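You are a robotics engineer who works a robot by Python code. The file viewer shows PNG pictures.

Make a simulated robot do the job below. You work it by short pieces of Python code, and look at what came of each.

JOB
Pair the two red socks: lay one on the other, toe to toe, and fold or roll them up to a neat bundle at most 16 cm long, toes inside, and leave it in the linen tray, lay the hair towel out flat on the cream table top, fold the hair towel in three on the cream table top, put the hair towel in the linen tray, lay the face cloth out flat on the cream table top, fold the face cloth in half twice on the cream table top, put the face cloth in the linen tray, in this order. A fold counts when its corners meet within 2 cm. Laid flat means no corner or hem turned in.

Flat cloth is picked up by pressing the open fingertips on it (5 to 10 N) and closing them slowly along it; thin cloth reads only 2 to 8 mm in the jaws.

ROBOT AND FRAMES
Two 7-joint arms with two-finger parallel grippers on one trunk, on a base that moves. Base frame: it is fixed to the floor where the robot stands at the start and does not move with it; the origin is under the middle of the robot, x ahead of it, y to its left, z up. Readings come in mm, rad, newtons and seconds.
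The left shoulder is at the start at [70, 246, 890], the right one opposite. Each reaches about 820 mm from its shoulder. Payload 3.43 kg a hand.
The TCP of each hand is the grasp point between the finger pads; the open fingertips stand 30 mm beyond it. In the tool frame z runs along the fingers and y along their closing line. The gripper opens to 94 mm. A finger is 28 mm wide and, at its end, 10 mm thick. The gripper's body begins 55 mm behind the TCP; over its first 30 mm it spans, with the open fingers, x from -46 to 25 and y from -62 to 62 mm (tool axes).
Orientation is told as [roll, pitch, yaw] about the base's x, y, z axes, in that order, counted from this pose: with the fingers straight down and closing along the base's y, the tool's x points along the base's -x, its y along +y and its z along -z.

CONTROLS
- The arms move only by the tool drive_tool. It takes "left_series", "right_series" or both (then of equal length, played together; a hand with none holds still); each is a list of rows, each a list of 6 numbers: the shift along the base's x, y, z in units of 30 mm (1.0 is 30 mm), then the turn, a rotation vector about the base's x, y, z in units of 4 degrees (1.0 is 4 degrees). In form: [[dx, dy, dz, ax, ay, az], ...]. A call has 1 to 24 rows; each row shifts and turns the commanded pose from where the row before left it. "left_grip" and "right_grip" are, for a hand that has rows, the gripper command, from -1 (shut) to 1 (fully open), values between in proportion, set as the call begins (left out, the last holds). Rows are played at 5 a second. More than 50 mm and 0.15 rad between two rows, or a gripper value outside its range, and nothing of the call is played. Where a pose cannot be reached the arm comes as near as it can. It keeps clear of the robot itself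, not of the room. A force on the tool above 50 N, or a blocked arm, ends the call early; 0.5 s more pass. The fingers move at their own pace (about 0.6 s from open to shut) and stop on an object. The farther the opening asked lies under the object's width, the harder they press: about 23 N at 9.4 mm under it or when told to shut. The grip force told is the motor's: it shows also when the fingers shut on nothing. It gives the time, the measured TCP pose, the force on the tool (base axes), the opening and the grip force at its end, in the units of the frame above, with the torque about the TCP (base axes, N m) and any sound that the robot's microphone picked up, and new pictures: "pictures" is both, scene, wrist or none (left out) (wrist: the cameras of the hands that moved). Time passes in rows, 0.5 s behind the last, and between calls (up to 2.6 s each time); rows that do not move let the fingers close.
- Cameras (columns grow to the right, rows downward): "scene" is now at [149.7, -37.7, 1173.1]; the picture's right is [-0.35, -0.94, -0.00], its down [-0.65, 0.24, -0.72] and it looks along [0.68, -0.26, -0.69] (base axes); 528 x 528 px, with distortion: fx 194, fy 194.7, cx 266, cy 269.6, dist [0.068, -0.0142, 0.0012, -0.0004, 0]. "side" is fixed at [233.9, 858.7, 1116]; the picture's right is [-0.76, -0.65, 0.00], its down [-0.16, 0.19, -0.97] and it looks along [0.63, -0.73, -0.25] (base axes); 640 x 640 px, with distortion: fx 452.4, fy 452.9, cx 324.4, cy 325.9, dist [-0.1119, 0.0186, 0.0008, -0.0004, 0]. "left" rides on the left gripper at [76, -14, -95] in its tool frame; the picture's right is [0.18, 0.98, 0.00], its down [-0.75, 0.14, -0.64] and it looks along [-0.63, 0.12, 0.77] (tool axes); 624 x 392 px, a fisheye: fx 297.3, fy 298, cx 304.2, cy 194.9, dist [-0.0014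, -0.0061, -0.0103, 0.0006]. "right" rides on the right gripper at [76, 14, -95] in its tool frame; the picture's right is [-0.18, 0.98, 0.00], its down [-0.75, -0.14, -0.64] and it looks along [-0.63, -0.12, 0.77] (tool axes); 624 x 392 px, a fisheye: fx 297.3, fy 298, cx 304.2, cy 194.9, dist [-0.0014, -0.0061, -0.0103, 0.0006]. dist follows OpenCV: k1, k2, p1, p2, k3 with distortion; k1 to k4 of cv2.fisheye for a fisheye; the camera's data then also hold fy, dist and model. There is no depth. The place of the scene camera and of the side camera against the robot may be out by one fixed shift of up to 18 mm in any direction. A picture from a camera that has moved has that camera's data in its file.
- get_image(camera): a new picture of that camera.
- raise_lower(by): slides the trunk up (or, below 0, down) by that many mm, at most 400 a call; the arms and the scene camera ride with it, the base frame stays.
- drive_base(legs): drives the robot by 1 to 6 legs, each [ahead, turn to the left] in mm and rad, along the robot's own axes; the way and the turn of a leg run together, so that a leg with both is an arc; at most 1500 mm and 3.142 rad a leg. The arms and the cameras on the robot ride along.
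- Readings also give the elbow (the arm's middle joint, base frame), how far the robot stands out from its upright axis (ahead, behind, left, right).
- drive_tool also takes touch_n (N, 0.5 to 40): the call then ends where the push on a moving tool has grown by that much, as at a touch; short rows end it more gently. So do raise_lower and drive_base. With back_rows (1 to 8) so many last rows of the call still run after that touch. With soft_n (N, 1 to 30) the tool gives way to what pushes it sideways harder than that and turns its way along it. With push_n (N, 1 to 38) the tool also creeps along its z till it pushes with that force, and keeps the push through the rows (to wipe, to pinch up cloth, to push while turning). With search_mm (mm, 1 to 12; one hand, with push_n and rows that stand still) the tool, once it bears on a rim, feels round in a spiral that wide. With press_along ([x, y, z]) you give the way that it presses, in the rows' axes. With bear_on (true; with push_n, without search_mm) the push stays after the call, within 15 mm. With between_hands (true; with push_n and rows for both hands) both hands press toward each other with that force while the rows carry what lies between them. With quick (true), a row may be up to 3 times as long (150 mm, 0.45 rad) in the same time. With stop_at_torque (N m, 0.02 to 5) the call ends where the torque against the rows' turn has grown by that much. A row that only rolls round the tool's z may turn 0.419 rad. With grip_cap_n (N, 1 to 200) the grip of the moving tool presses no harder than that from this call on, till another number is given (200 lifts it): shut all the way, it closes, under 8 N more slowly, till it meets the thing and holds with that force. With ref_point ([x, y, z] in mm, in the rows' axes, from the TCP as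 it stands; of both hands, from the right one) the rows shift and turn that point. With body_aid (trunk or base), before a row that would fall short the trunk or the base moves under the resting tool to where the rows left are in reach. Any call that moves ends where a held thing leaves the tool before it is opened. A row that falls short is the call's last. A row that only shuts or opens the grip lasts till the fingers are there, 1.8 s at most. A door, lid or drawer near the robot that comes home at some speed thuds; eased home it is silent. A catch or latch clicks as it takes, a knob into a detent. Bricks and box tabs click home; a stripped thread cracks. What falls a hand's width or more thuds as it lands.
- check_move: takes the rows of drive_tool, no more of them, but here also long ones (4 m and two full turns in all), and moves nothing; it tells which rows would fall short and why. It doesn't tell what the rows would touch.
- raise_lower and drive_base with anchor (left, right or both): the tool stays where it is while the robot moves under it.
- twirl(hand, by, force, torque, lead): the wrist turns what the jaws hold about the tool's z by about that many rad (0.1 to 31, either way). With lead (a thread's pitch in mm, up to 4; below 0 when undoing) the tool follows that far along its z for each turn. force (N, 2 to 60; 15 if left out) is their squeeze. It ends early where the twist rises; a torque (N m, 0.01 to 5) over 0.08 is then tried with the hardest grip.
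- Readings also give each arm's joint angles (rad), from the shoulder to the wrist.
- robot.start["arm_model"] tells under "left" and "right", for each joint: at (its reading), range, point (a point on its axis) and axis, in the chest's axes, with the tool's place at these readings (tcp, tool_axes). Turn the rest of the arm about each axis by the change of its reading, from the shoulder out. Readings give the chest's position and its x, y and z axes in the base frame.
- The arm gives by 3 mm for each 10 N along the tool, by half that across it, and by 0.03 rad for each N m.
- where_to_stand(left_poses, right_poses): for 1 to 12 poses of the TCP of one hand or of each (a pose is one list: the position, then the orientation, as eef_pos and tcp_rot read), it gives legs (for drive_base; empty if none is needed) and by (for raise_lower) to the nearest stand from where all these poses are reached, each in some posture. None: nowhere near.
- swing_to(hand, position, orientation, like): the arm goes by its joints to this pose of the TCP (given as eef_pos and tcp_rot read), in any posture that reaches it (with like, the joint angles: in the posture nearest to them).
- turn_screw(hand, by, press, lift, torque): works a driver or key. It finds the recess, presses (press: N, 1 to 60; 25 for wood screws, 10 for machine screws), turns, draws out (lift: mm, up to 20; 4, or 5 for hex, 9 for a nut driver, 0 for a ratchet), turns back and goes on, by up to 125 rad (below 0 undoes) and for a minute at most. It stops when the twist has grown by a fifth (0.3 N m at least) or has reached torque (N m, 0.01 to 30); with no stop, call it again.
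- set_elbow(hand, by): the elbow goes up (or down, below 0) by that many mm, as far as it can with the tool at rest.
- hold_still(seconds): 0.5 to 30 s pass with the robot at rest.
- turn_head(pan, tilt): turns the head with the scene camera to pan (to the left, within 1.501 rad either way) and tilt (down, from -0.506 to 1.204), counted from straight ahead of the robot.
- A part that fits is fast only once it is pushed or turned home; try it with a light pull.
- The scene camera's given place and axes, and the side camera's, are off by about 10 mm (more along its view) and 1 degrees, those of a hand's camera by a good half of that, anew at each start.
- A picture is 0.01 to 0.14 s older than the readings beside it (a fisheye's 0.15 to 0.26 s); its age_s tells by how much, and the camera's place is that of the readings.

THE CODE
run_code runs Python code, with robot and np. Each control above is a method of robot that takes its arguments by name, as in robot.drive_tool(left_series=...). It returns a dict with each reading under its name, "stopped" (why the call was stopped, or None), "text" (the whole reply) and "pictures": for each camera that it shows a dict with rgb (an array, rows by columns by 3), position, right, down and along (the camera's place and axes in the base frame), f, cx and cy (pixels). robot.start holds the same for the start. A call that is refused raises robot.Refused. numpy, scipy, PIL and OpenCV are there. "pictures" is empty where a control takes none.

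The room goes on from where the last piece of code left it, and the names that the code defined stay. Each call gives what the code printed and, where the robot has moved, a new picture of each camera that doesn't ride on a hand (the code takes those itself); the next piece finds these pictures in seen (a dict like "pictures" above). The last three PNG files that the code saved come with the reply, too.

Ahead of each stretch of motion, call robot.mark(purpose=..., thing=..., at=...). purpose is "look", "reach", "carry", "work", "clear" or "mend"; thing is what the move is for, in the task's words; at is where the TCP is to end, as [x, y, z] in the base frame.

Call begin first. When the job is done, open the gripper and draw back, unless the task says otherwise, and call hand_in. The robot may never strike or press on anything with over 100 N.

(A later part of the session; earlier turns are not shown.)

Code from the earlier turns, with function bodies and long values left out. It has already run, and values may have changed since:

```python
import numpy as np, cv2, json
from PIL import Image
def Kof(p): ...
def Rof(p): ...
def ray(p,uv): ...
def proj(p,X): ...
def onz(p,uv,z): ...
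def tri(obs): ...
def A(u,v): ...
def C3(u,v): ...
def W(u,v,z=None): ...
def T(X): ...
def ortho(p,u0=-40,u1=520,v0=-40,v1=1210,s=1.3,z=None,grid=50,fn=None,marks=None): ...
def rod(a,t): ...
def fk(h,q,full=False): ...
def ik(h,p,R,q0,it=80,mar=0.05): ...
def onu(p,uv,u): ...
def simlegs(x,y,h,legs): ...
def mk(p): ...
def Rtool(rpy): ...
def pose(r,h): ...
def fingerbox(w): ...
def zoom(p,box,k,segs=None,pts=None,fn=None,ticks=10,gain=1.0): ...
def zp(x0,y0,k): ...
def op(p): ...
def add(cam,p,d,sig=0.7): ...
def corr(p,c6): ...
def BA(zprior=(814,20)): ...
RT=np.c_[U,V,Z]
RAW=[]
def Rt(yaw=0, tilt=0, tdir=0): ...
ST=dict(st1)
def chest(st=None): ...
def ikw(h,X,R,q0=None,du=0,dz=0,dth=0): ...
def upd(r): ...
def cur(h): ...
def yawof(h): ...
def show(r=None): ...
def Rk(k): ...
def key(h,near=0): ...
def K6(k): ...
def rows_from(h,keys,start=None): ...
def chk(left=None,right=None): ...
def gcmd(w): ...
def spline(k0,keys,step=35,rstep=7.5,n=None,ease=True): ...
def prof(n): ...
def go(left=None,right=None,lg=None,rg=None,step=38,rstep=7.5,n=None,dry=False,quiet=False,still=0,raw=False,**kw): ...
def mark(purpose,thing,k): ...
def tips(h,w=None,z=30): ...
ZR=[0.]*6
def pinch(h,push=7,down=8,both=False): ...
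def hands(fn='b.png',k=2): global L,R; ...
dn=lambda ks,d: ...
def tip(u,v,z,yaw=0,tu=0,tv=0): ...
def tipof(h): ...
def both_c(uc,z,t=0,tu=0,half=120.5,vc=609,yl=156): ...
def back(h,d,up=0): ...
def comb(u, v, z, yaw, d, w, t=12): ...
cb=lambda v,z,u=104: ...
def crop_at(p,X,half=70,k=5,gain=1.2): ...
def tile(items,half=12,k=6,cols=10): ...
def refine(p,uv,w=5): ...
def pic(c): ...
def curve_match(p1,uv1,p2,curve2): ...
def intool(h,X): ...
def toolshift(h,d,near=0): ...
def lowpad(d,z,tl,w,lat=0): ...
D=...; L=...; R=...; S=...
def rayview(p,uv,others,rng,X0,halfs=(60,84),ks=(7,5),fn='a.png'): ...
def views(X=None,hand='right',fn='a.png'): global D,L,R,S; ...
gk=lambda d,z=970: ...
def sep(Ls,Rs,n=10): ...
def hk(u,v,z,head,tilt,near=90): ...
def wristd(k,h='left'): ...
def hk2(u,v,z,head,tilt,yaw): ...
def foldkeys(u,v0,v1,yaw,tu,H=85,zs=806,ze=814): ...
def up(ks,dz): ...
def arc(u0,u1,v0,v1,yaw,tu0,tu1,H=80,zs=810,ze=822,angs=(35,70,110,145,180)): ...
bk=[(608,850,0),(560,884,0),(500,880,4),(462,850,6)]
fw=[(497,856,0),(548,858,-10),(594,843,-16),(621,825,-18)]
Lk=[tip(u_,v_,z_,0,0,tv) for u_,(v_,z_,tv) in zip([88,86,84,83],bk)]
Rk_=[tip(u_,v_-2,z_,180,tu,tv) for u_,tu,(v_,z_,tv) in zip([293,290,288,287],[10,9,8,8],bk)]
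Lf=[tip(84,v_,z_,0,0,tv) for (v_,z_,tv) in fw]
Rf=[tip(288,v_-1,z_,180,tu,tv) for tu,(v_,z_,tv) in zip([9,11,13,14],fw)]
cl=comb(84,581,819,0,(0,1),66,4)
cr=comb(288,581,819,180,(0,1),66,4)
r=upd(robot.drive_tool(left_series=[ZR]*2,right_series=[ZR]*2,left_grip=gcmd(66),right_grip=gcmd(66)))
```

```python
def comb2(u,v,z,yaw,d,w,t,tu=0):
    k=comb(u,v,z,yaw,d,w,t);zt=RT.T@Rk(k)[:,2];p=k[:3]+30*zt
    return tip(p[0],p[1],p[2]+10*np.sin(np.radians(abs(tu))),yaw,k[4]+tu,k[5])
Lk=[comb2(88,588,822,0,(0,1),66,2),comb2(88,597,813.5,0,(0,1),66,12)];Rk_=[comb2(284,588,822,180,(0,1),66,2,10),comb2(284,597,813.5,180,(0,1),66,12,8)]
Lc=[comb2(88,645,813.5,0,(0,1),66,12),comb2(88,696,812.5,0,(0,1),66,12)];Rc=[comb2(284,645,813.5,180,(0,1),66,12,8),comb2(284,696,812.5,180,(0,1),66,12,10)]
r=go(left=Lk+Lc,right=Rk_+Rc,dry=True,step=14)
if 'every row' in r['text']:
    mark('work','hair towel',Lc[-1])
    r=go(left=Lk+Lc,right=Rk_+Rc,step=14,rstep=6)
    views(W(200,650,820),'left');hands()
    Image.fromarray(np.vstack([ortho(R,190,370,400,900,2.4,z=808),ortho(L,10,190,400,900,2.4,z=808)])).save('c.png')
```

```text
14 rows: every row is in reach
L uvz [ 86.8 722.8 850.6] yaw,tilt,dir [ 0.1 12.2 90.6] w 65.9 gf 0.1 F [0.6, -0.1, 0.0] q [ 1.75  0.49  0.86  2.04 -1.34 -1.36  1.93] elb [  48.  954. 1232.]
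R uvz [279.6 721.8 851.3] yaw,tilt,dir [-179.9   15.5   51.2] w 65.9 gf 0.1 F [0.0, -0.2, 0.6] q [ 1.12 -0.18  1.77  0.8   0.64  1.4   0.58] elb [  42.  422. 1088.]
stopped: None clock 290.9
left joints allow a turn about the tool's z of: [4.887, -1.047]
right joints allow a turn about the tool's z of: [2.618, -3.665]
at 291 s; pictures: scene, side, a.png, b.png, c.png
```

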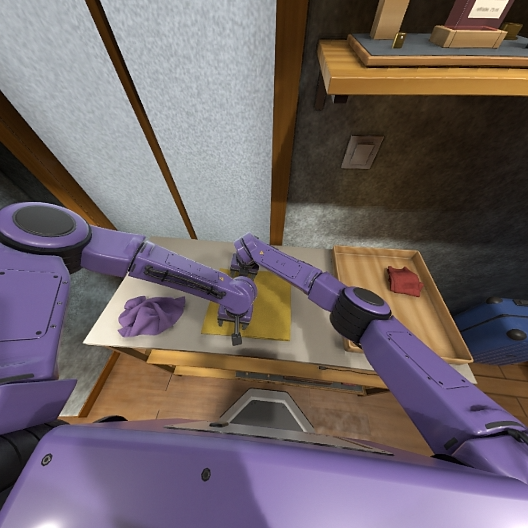

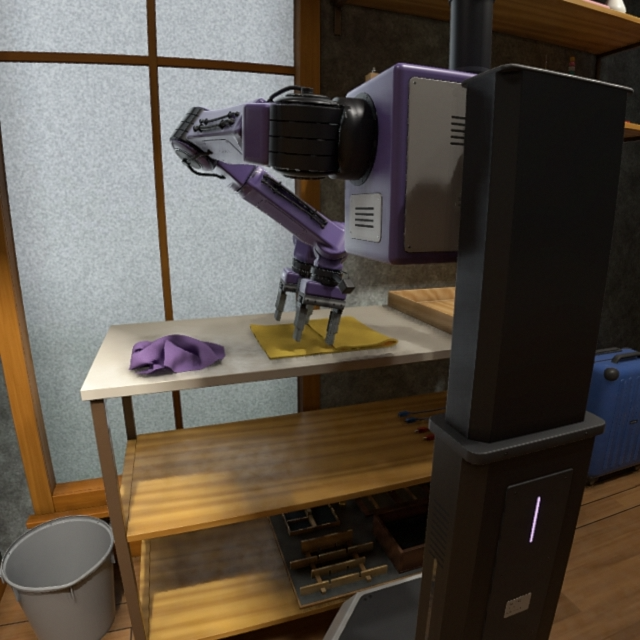

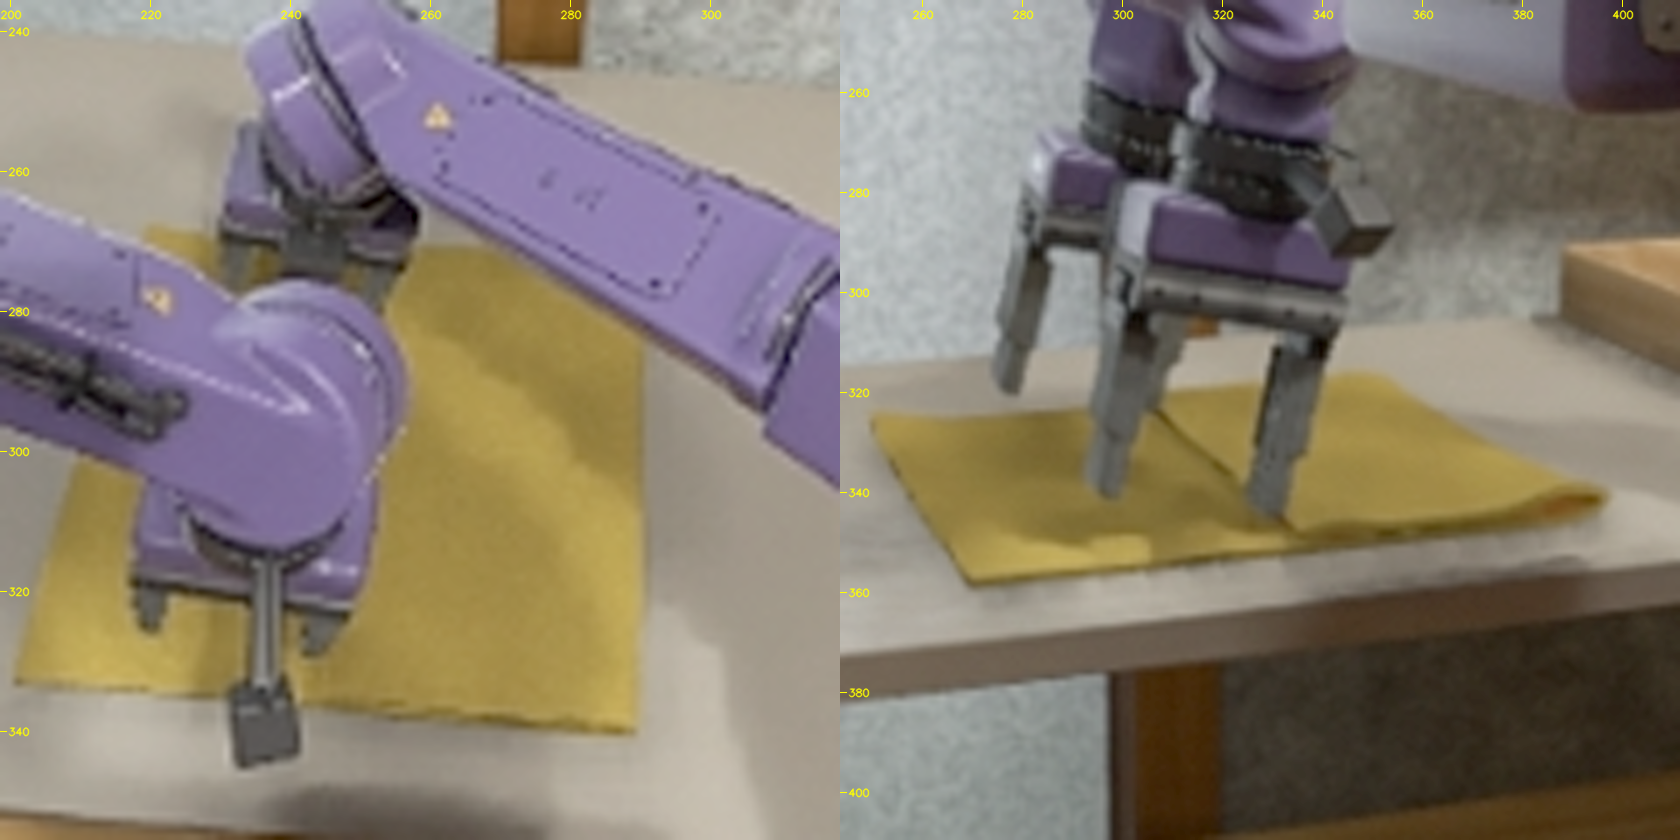

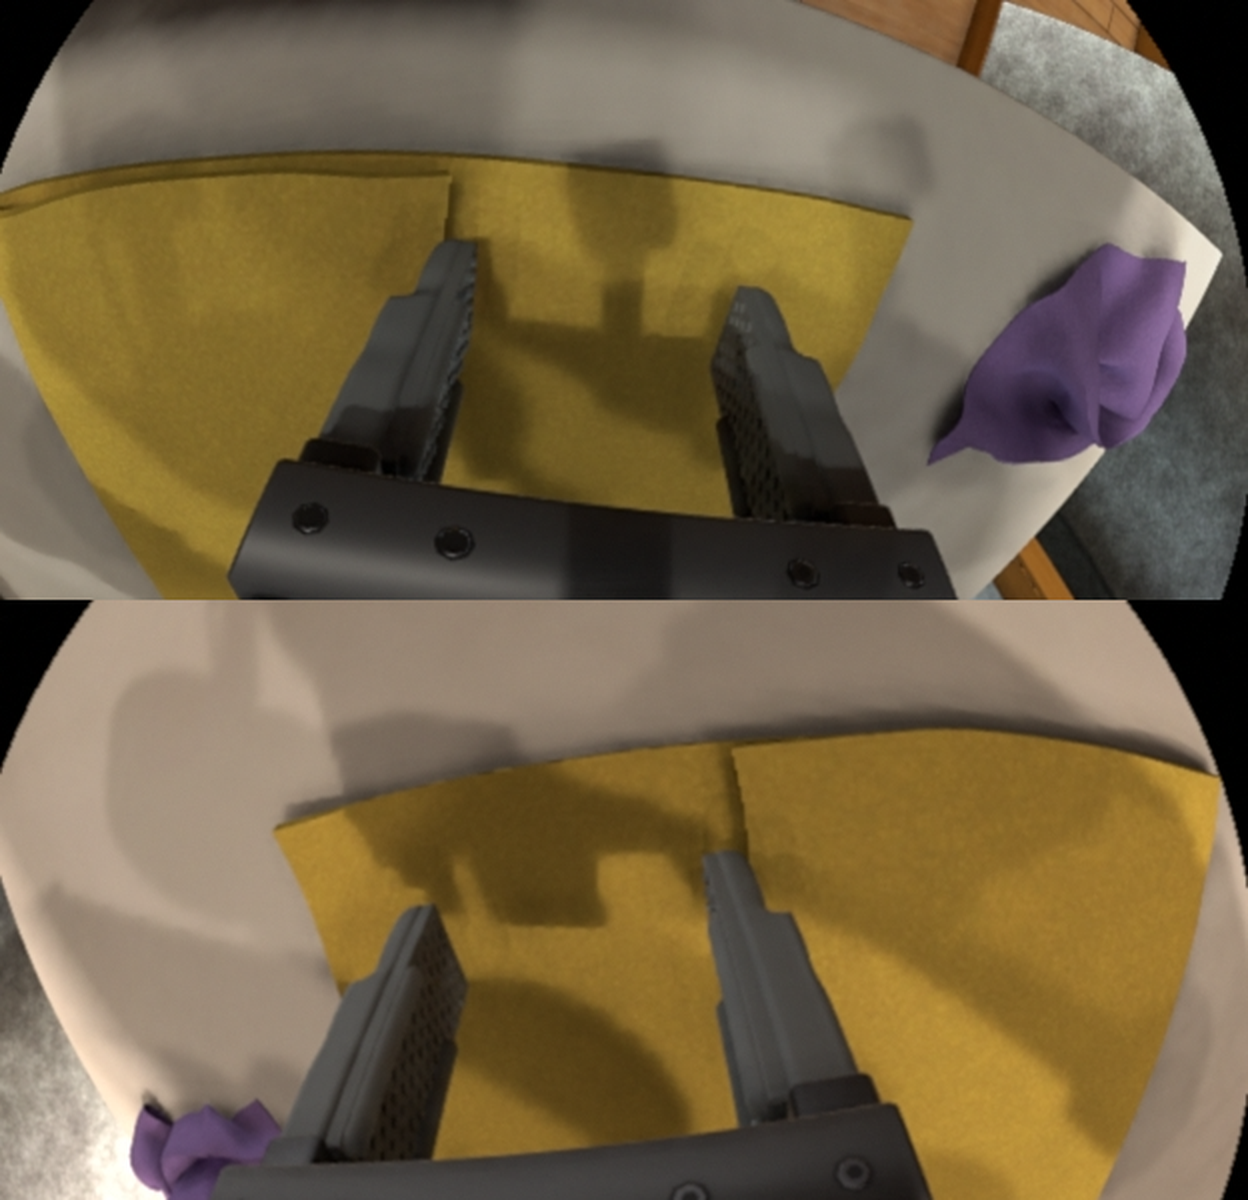

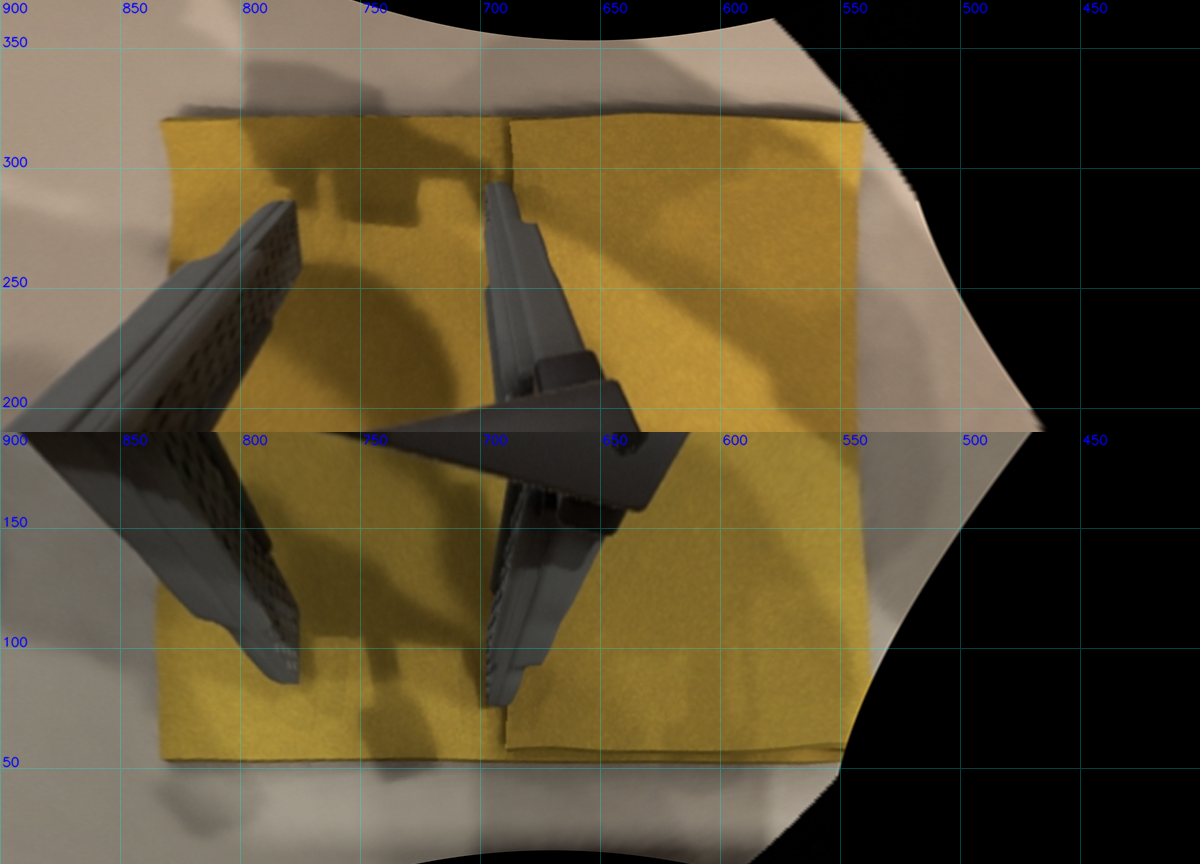

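```python
print('scene near-left',T(onz(S,(200.7,333),804)).round(1),'left cam',T(onz(L,(455.7,109.5),805)).round(1),T(onz(L,(455.7,109.5),803)).round(1))
print('scene far-left',T(onz(S,(219.3,268),805)).round(1),'right cam',T(onz(R,(137,113.5),805)).round(1), T(tri([(S,(219.3,268)),(R,(137,113.5))])[0]).round(1))
print('flap near',T(onz(L,(224.5,87),810)).round(1),'flap far',T(onz(R,(365.5,74.5),810)).round(1))
X,e=tri([(S,(289.3,340)),(D,(397,341))]);print('crease near',T(X).round(1),e,T(onz(S,(289.3,340),812)).round(1))
print('crease far',T(onz(R,(608.5,87.5),812)).round(1),T(onz(S,[(290.5,290),(290.3,310)],812)).round(1))
Image.fromarray(np.vstack([zoom(D,(255,325,405,365),8,gain=1.2),zoom(S,(195,320,295,345),12,gain=1.2),zoom(L,(0,60,300,130),4)])).save('a.png')
old=[p for c_,p in RAW if c_=='scene']
print(len(old))
```

```text
scene near-left [[ 54.  830.4 804. ]] left cam [[ 54.6 835.5 805. ]] [[ 55.3 837.6 803. ]]
scene far-left [[323.1 832.2 805. ]] right cam [[320.1 835.2 805. ]] [320.6 830.9 808.9]
flap near [[ 57.3 689.3 810. ]] flap far [[319.6 687.7 810. ]]
crease near [ 55.3 534.5 812.4] [0.036195879013033345, 0.07788186058591762] [[ 55.5 534.6 812. ]]
crease far [[320.1 545.3 812. ]] [[241.8 533.7 812. ]
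 [159.8 533.  812. ]]
38
at 291 s; pictures: a.png
```

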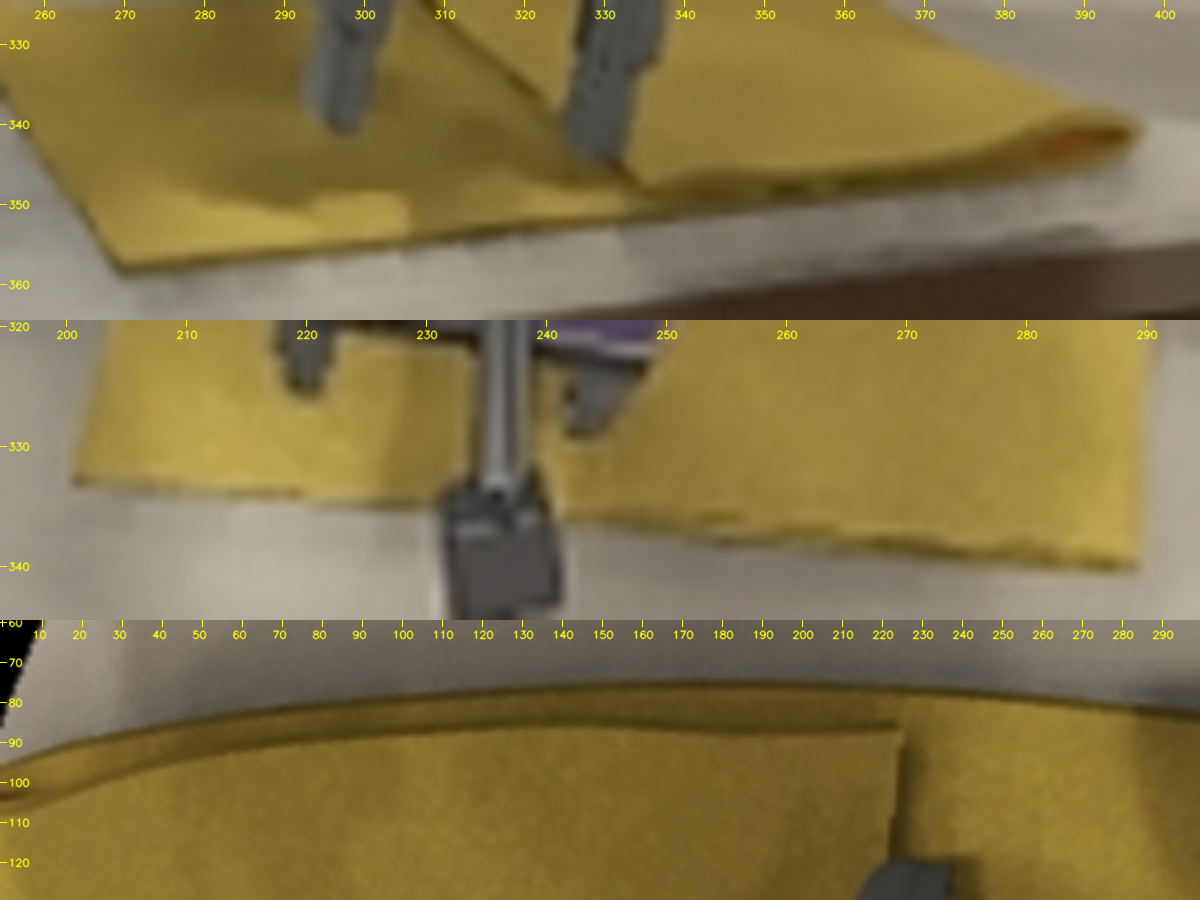

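```python
Lk=[tip(88,736,820,0,0,4),tip(88,736,811,0,0,-2)];Rk_=[tip(284,735,822,180,10,4),tip(284,735,812.5,180,10,-2)]
r=go(left=Lk,right=Rk_,dry=True,step=10,rstep=5)
if 'every row' in r['text']:
    mark('mend','hair towel',Lk[-1])
    r=go(left=Lk,right=Rk_,step=10,rstep=5,quiet=True)
    r=upd(robot.drive_tool(left_series=[ZR]*3,right_series=[ZR]*3,push_n=3,bear_on=True));show(r)
    print(tips('left').round(1),tips('right').round(1))
    views(W(200,700,820),'left');hands()
```

```text
4 rows: right hand would fall short: row 3, 4 (row 3: the arm would meet the robot's body; short by 5.0 mm and 0.07 rad; the last pose is in reach with the trunk moved by -100.0 mm; with body_aid the robot looks for a place from which the rows are in reach)
at 291 s; pictures: scene, side
```

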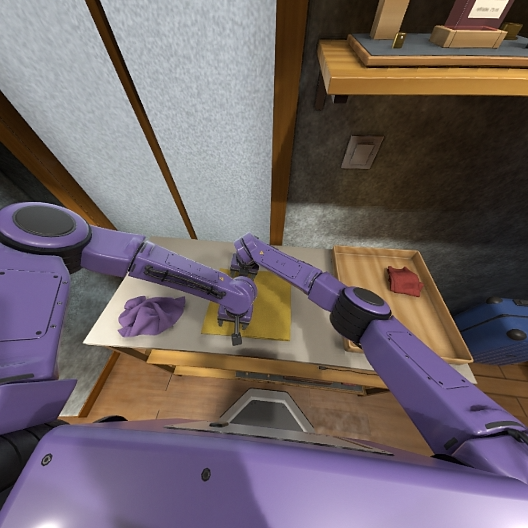

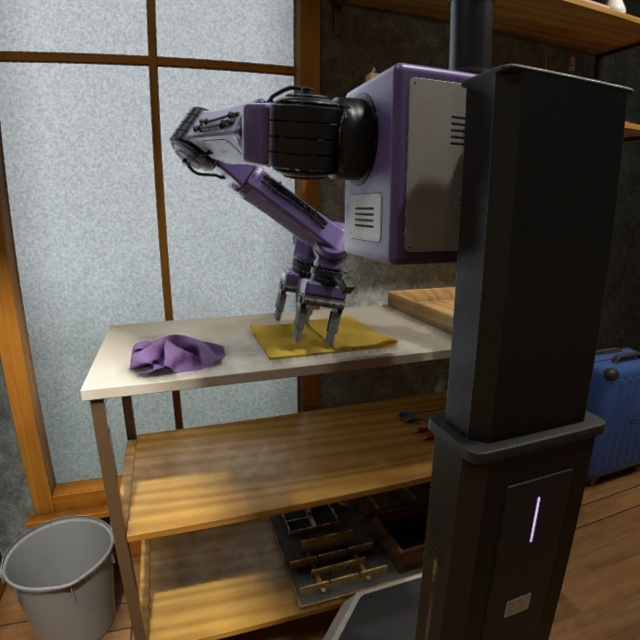

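```python
print(ST['robot x, y, heading'] if 'robot x, y, heading' in ST else [k for k in ST])
mark('reach','hair towel',key('left',0))
r=upd(robot.drive_base(legs=[[0,0.27]],anchor='both'));show(r);print(ST['robot x, y, heading'])
views(W(200,700,820),'left');hands()
print('near-left',T(onz(L,(455.7,109.5),805)).round(1))
ortho(S,-20,480,330,1200,1.4,z=804,fn='c.png');
```

```text
[504.4, 211.1, -0.529]
L uvz [ 87.1 723.2 850.7] yaw,tilt,dir [-0.2 12.1 90.4] w 65.9 gf 0.1 F [-0.1, -0.3, 0.2] q [ 1.66  0.18  0.99  1.78 -1.25 -1.43  1.75] elb [ -12.  949. 1217.]
R uvz [278.3 722.1 851.5] yaw,tilt,dir [-179.6   15.9   50.8] w 65.9 gf 0.1 F [-0.2, -0.6, -0.4] q [1.05 0.31 1.8  1.3  0.56 1.47 0.82] elb [ 105.  379. 1072.]
stopped: None clock 294.2
[503.4, 209.3, -0.259]
near-left [[ 54.5 834.1 805. ]]
at 294 s; pictures: scene, side, a.png, b.png, c.png
```

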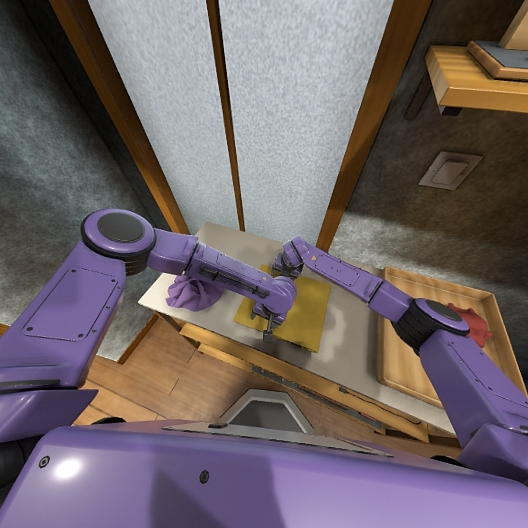

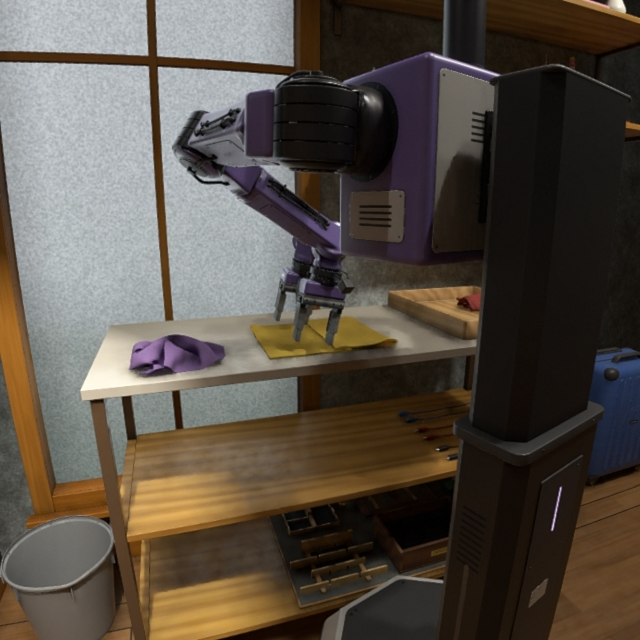

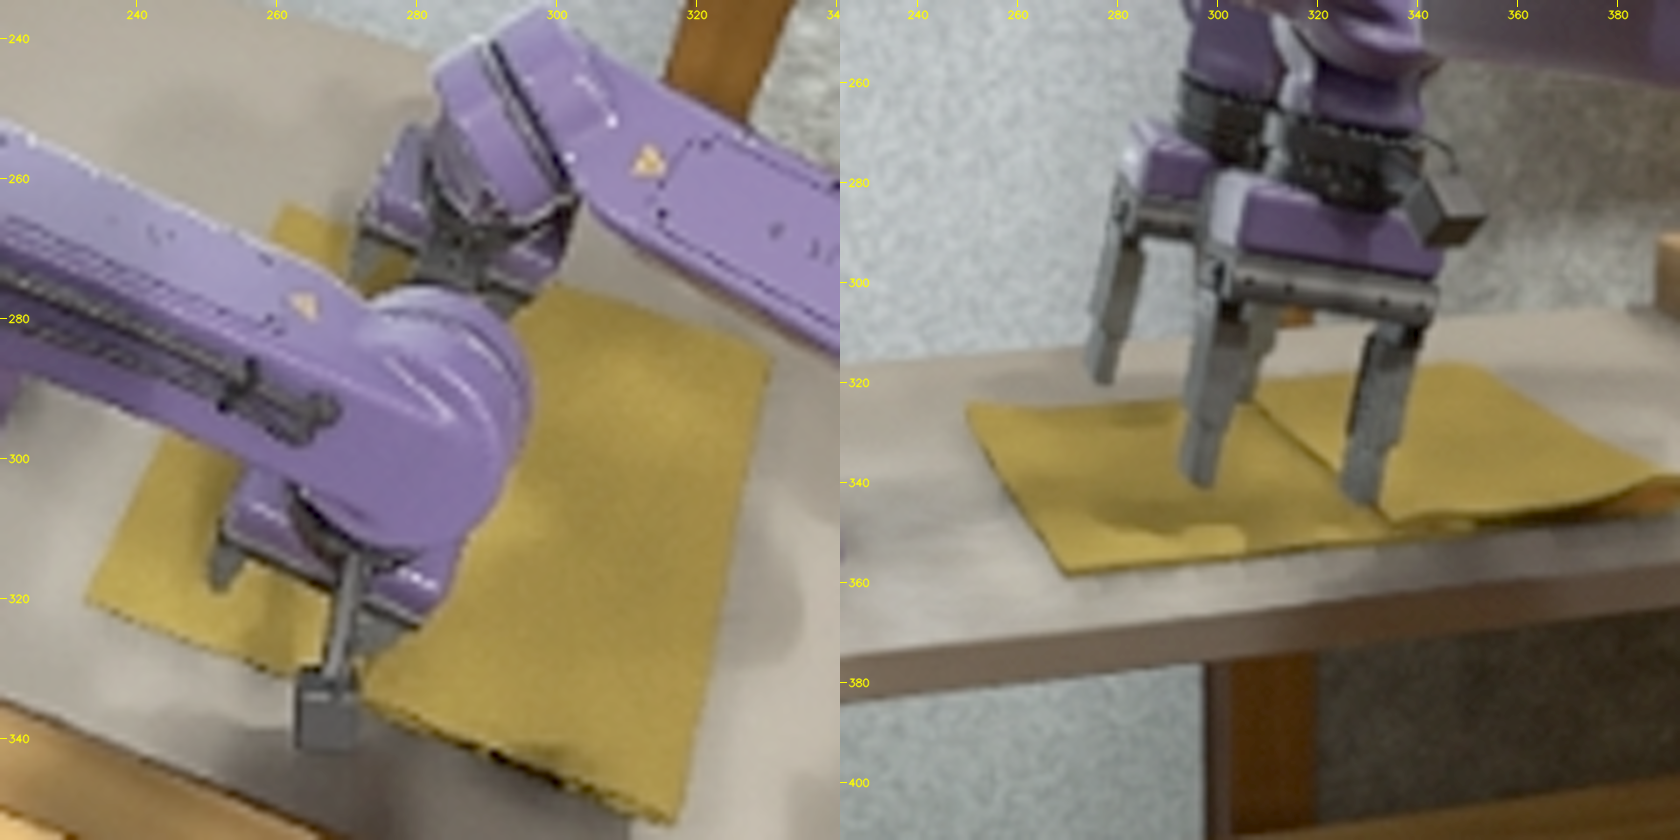

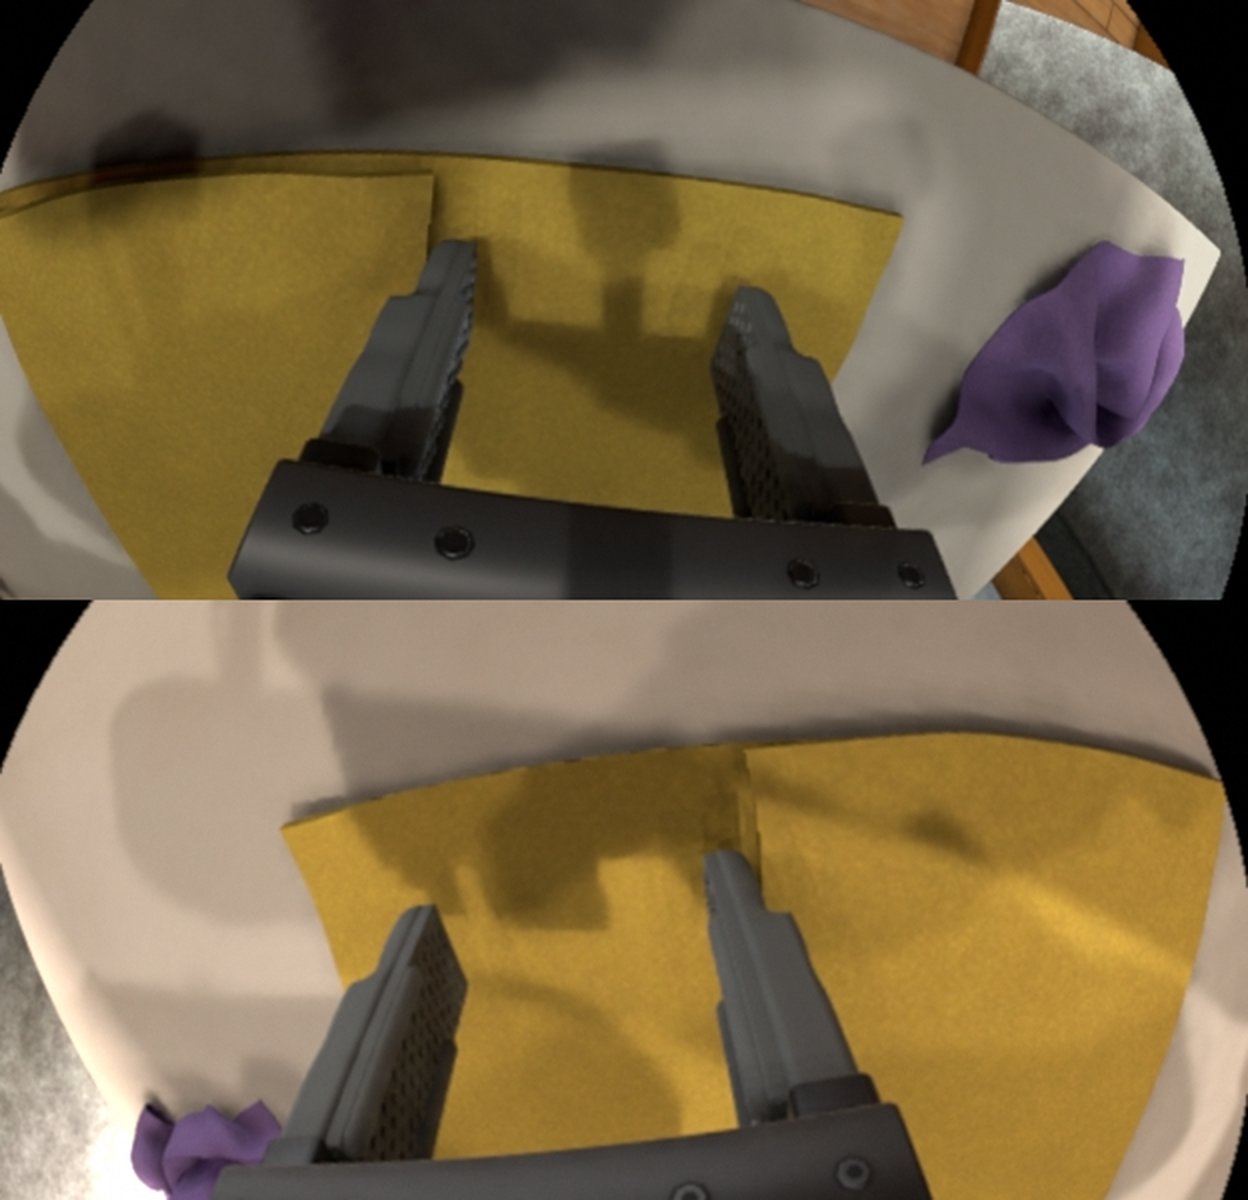

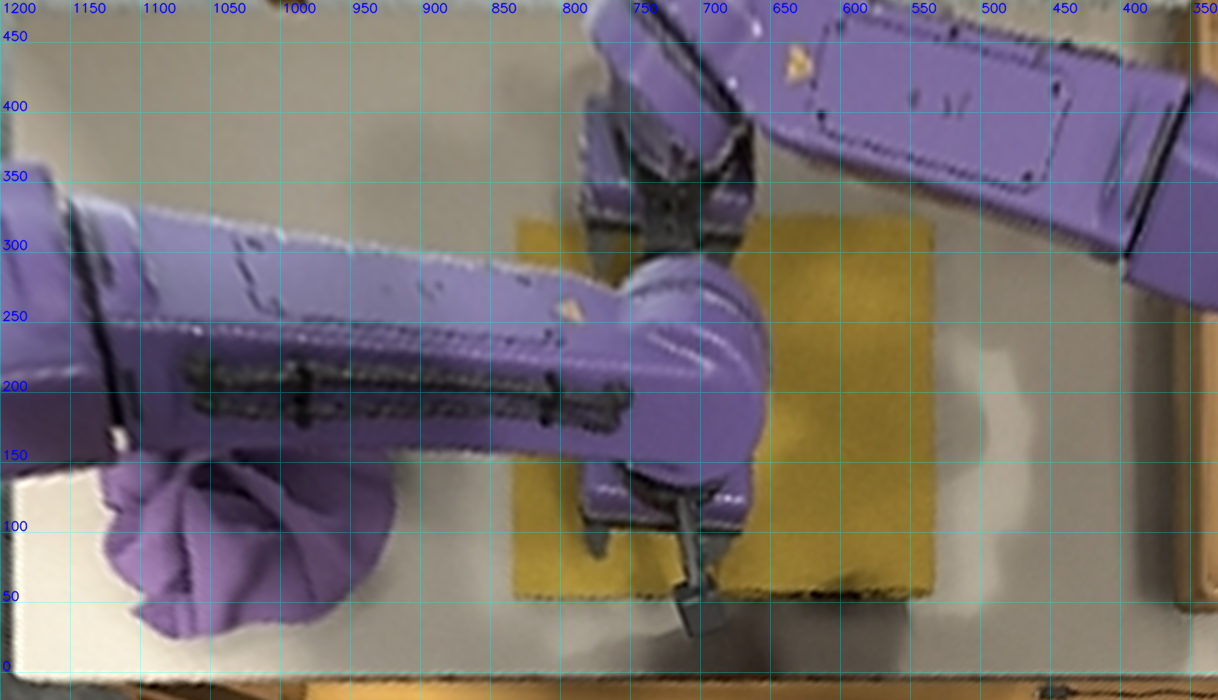

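```python
print('flap near',T(onz(L,(216.3,87),810)).round(1),'flap far',T(onz(R,(373,74.5),810)).round(1),'near-left',T(onz(L,(450.7,108),805)).round(1))
Lk=[tip(94,734,820,0,0,4),tip(98,734.5,811,0,0,-2)];Rk_=[tip(279,734,821,180,5,4),tip(275,734.5,811,180,0,-2)]
r=go(left=Lk,right=Rk_,dry=True,step=10,rstep=5)
if 'every row' in r['text']:
    mark('mend','hair towel',Lk[-1])
    r=go(left=Lk,right=Rk_,step=10,rstep=5,quiet=True)
    r=upd(robot.drive_tool(left_series=[ZR]*3,right_series=[ZR]*3,push_n=3,bear_on=True));show(r)
    print(tips('left').round(1),tips('right').round(1))
    views(W(200,700,820),'left');hands()
```

```text
flap near [[ 57.4 685.4 810. ]] flap far [[320.4 685.3 810. ]] near-left [[ 54.3 829.1 805. ]]
5 rows: every row is in reach
L uvz [ 99.  736.  837.6] yaw,tilt,dir [  0.1   2.1 -96.3] w 65.9 gf 0.1 F [-0.7, 0.4, -0.1] q [ 1.57  0.39  1.05  1.81 -1.35 -1.22  1.5 ] elb [ -41. 1001. 1193.]
R uvz [275.8 735.3 836.2] yaw,tilt,dir [-179.9    1.9  -89.9] w 65.9 gf 0.0 F [-1.0, -0.5, -0.4] q [1.17 0.02 1.7  0.84 0.66 1.7  0.58] elb [ 101.  461. 1096.]
stopped: None clock 296.8
left joints allow a turn about the tool's z of: [4.538, -2.443]
right joints allow a turn about the tool's z of: [2.618, -3.665]
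[[113.  702.  808.7]
 [113.  692.  809.1]
 [ 85.  701.9 808.9]
 [ 85.  691.9 809.2]
 [112.9 767.8 806.4]
 [112.9 777.8 806. ]
 [ 84.9 767.8 806.5]
 [ 84.9 777.8 806.1]] [[261.7 767.3 805.1]
 [261.7 777.2 804.8]
 [289.7 767.3 805.1]
 [289.7 777.3 804.8]
 [261.8 701.4 807.3]
 [261.9 691.4 807.6]
 [289.8 701.5 807.3]
 [289.9 691.5 807.6]]
at 297 s; pictures: scene, side, a.png, b.png
```

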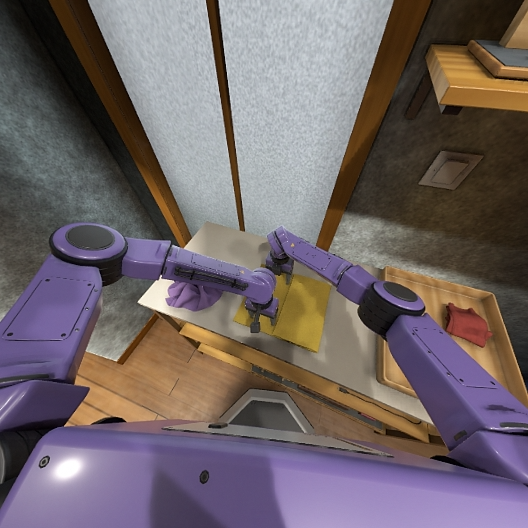

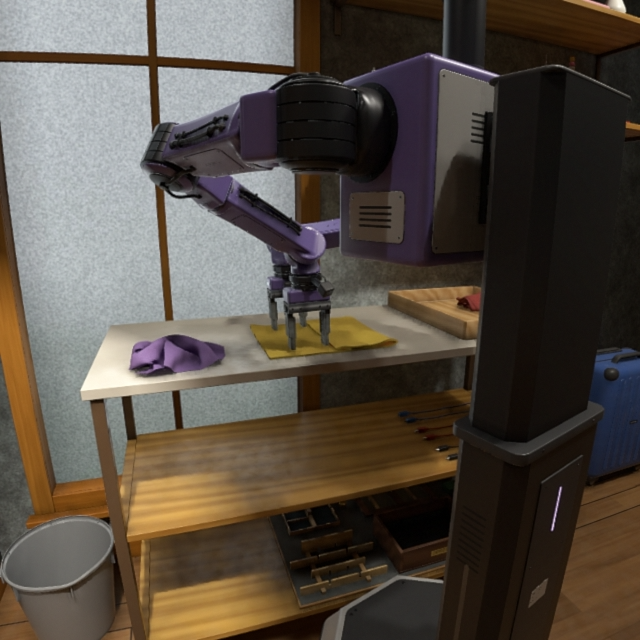

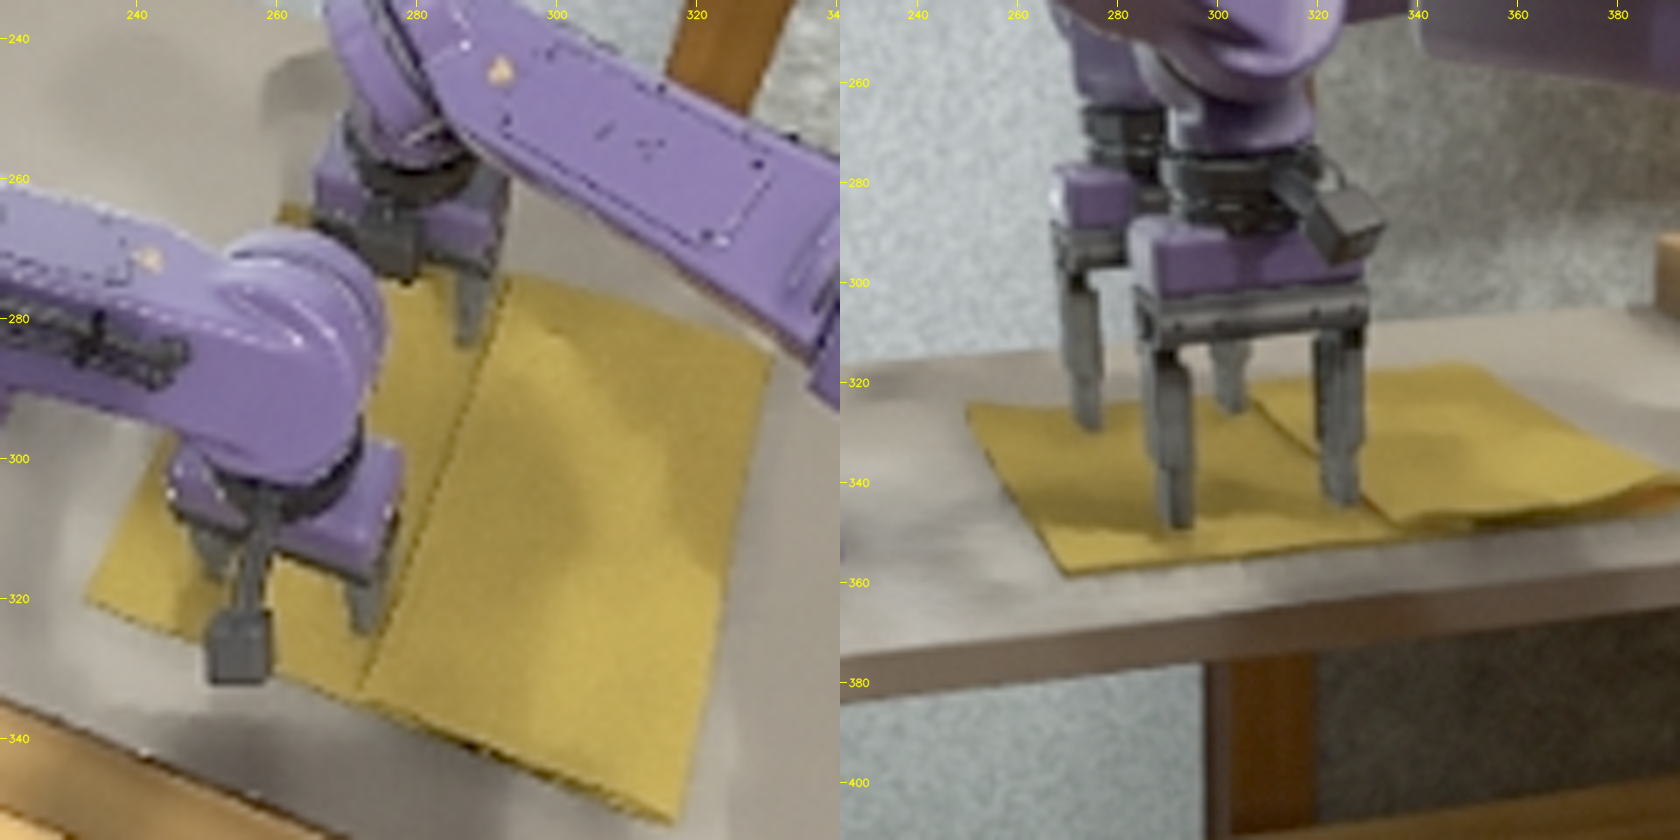

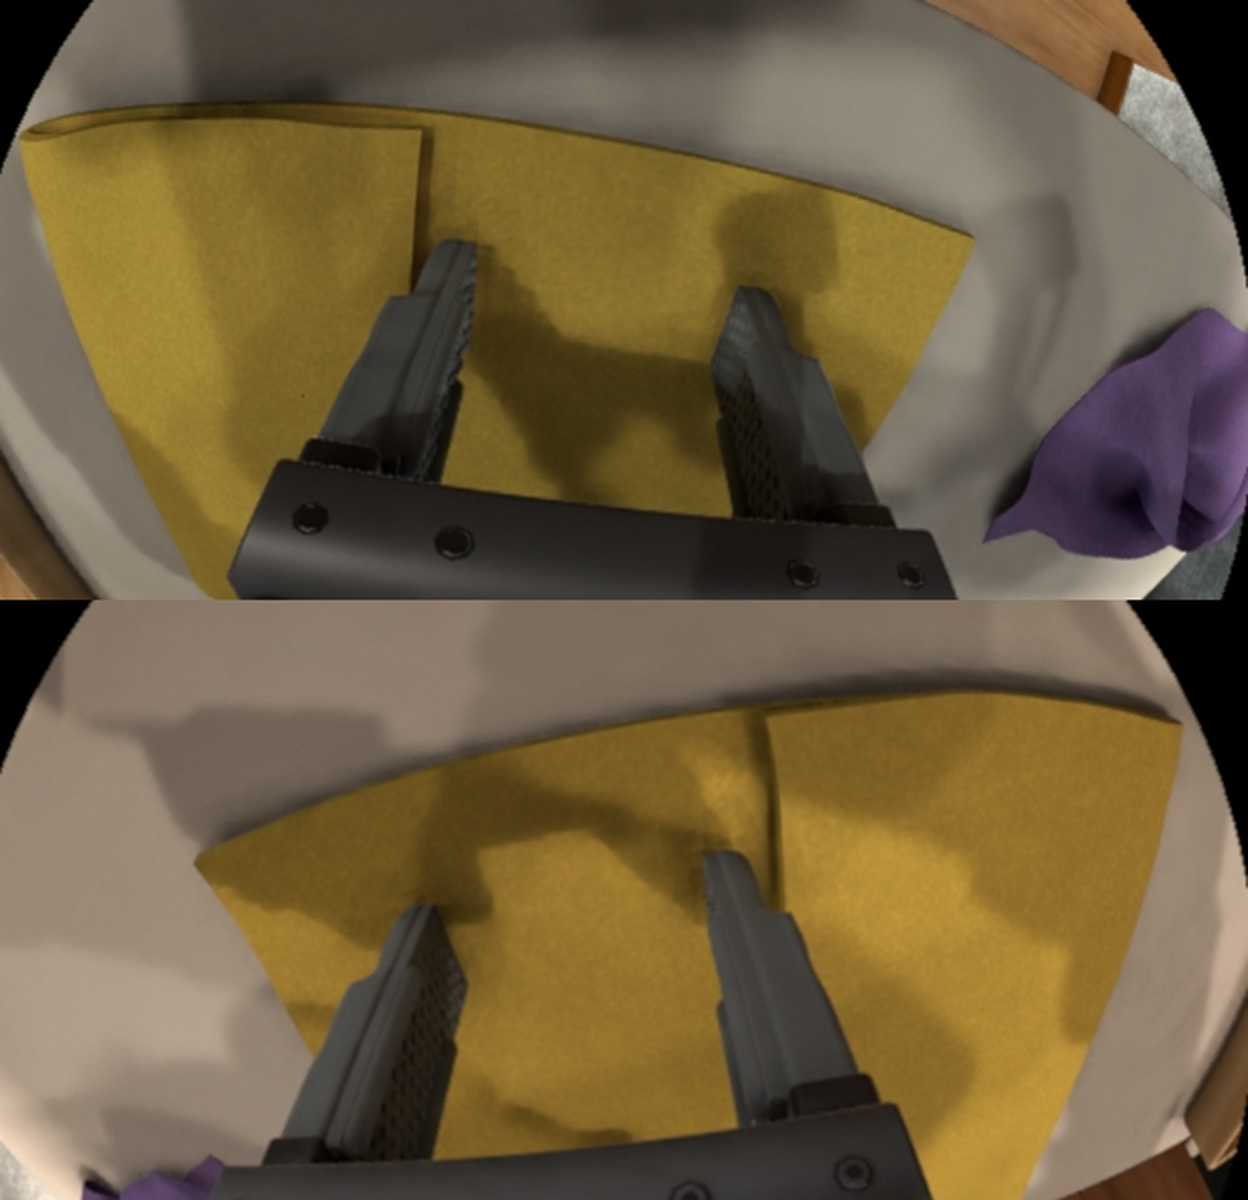

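```python
print('L: end',T(onz(L,(487,119.5),805)).round(1),'flap',T(onz(L,(210,65),810)).round(1),'crease',T(onz(L,(10.5,68),812)).round(1))
print('R: end',T(onz(R,(97,130),807)).round(1),'flap',T(onz(R,(383,58),810)).round(1),'crease',T(onz(R,(590.5,62),812)).round(1))
r=upd(robot.drive_tool(left_series=[ZR]*3,right_series=[ZR]*3,push_n=3,bear_on=True));show(r)
if min(ST['left_wrist_force'][2],ST['right_wrist_force'][2])>1.5:
    r=upd(robot.drive_tool(left_series=[ZR]*3,right_series=[ZR]*3,push_n=3,left_grip=gcmd(86),right_grip=gcmd(86)));show(r)
views(W(200,700,820),'left');hands()
```

```text
L: end [[ 54.3 831.8 805. ]] flap [[ 57.3 686.5 810. ]] crease [[ 56.1 536.2 812. ]]
R: end [[319.8 830.1 807. ]] flap [[320.6 684.8 810. ]] crease [[320.7 545.7 812. ]]
L uvz [ 99.  734.6 835.9] yaw,tilt,dir [ -0.1   1.9 -91.9] w 65.9 gf 0.2 F [0.4, -0.4, 1.9] q [ 1.57  0.38  1.05  1.8  -1.35 -1.21  1.5 ] elb [ -39. 1001. 1192.]
R uvz [275.2 735.8 834.4] yaw,tilt,dir [180.    1.7 -88.1] w 65.8 gf 0.0 F [0.1, 0.1, 3.9] q [1.17 0.03 1.7  0.84 0.66 1.69 0.59] elb [ 101.  461. 1099.]
stopped: None clock 297.9
left joints allow a turn about the tool's z of: [4.538, -2.443]
right joints allow a turn about the tool's z of: [2.618, -3.665]
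L uvz [ 98.7 734.1 835.7] yaw,tilt,dir [ -0.1   1.7 -96. ] w 85.7 gf 0.1 F [-0.2, -1.3, 2.8] q [ 1.57  0.38  1.05  1.8  -1.35 -1.22  1.51] elb [ -37.  997. 1194.]
R uvz [275.2 735.8 834.8] yaw,tilt,dir [-180.     1.9  -81.1] w 85.3 gf 0.0 F [-0.5, -1.2, 3.4] q [1.17 0.02 1.69 0.84 0.66 1.7  0.59] elb [ 101.  461. 1099.]
stopped: None clock 298.9
left joints allow a turn about the tool's z of: [4.538, -2.443]
right joints allow a turn about the tool's z of: [2.618, -3.665]
at 299 s; pictures: scene, side, a.png, b.png
```

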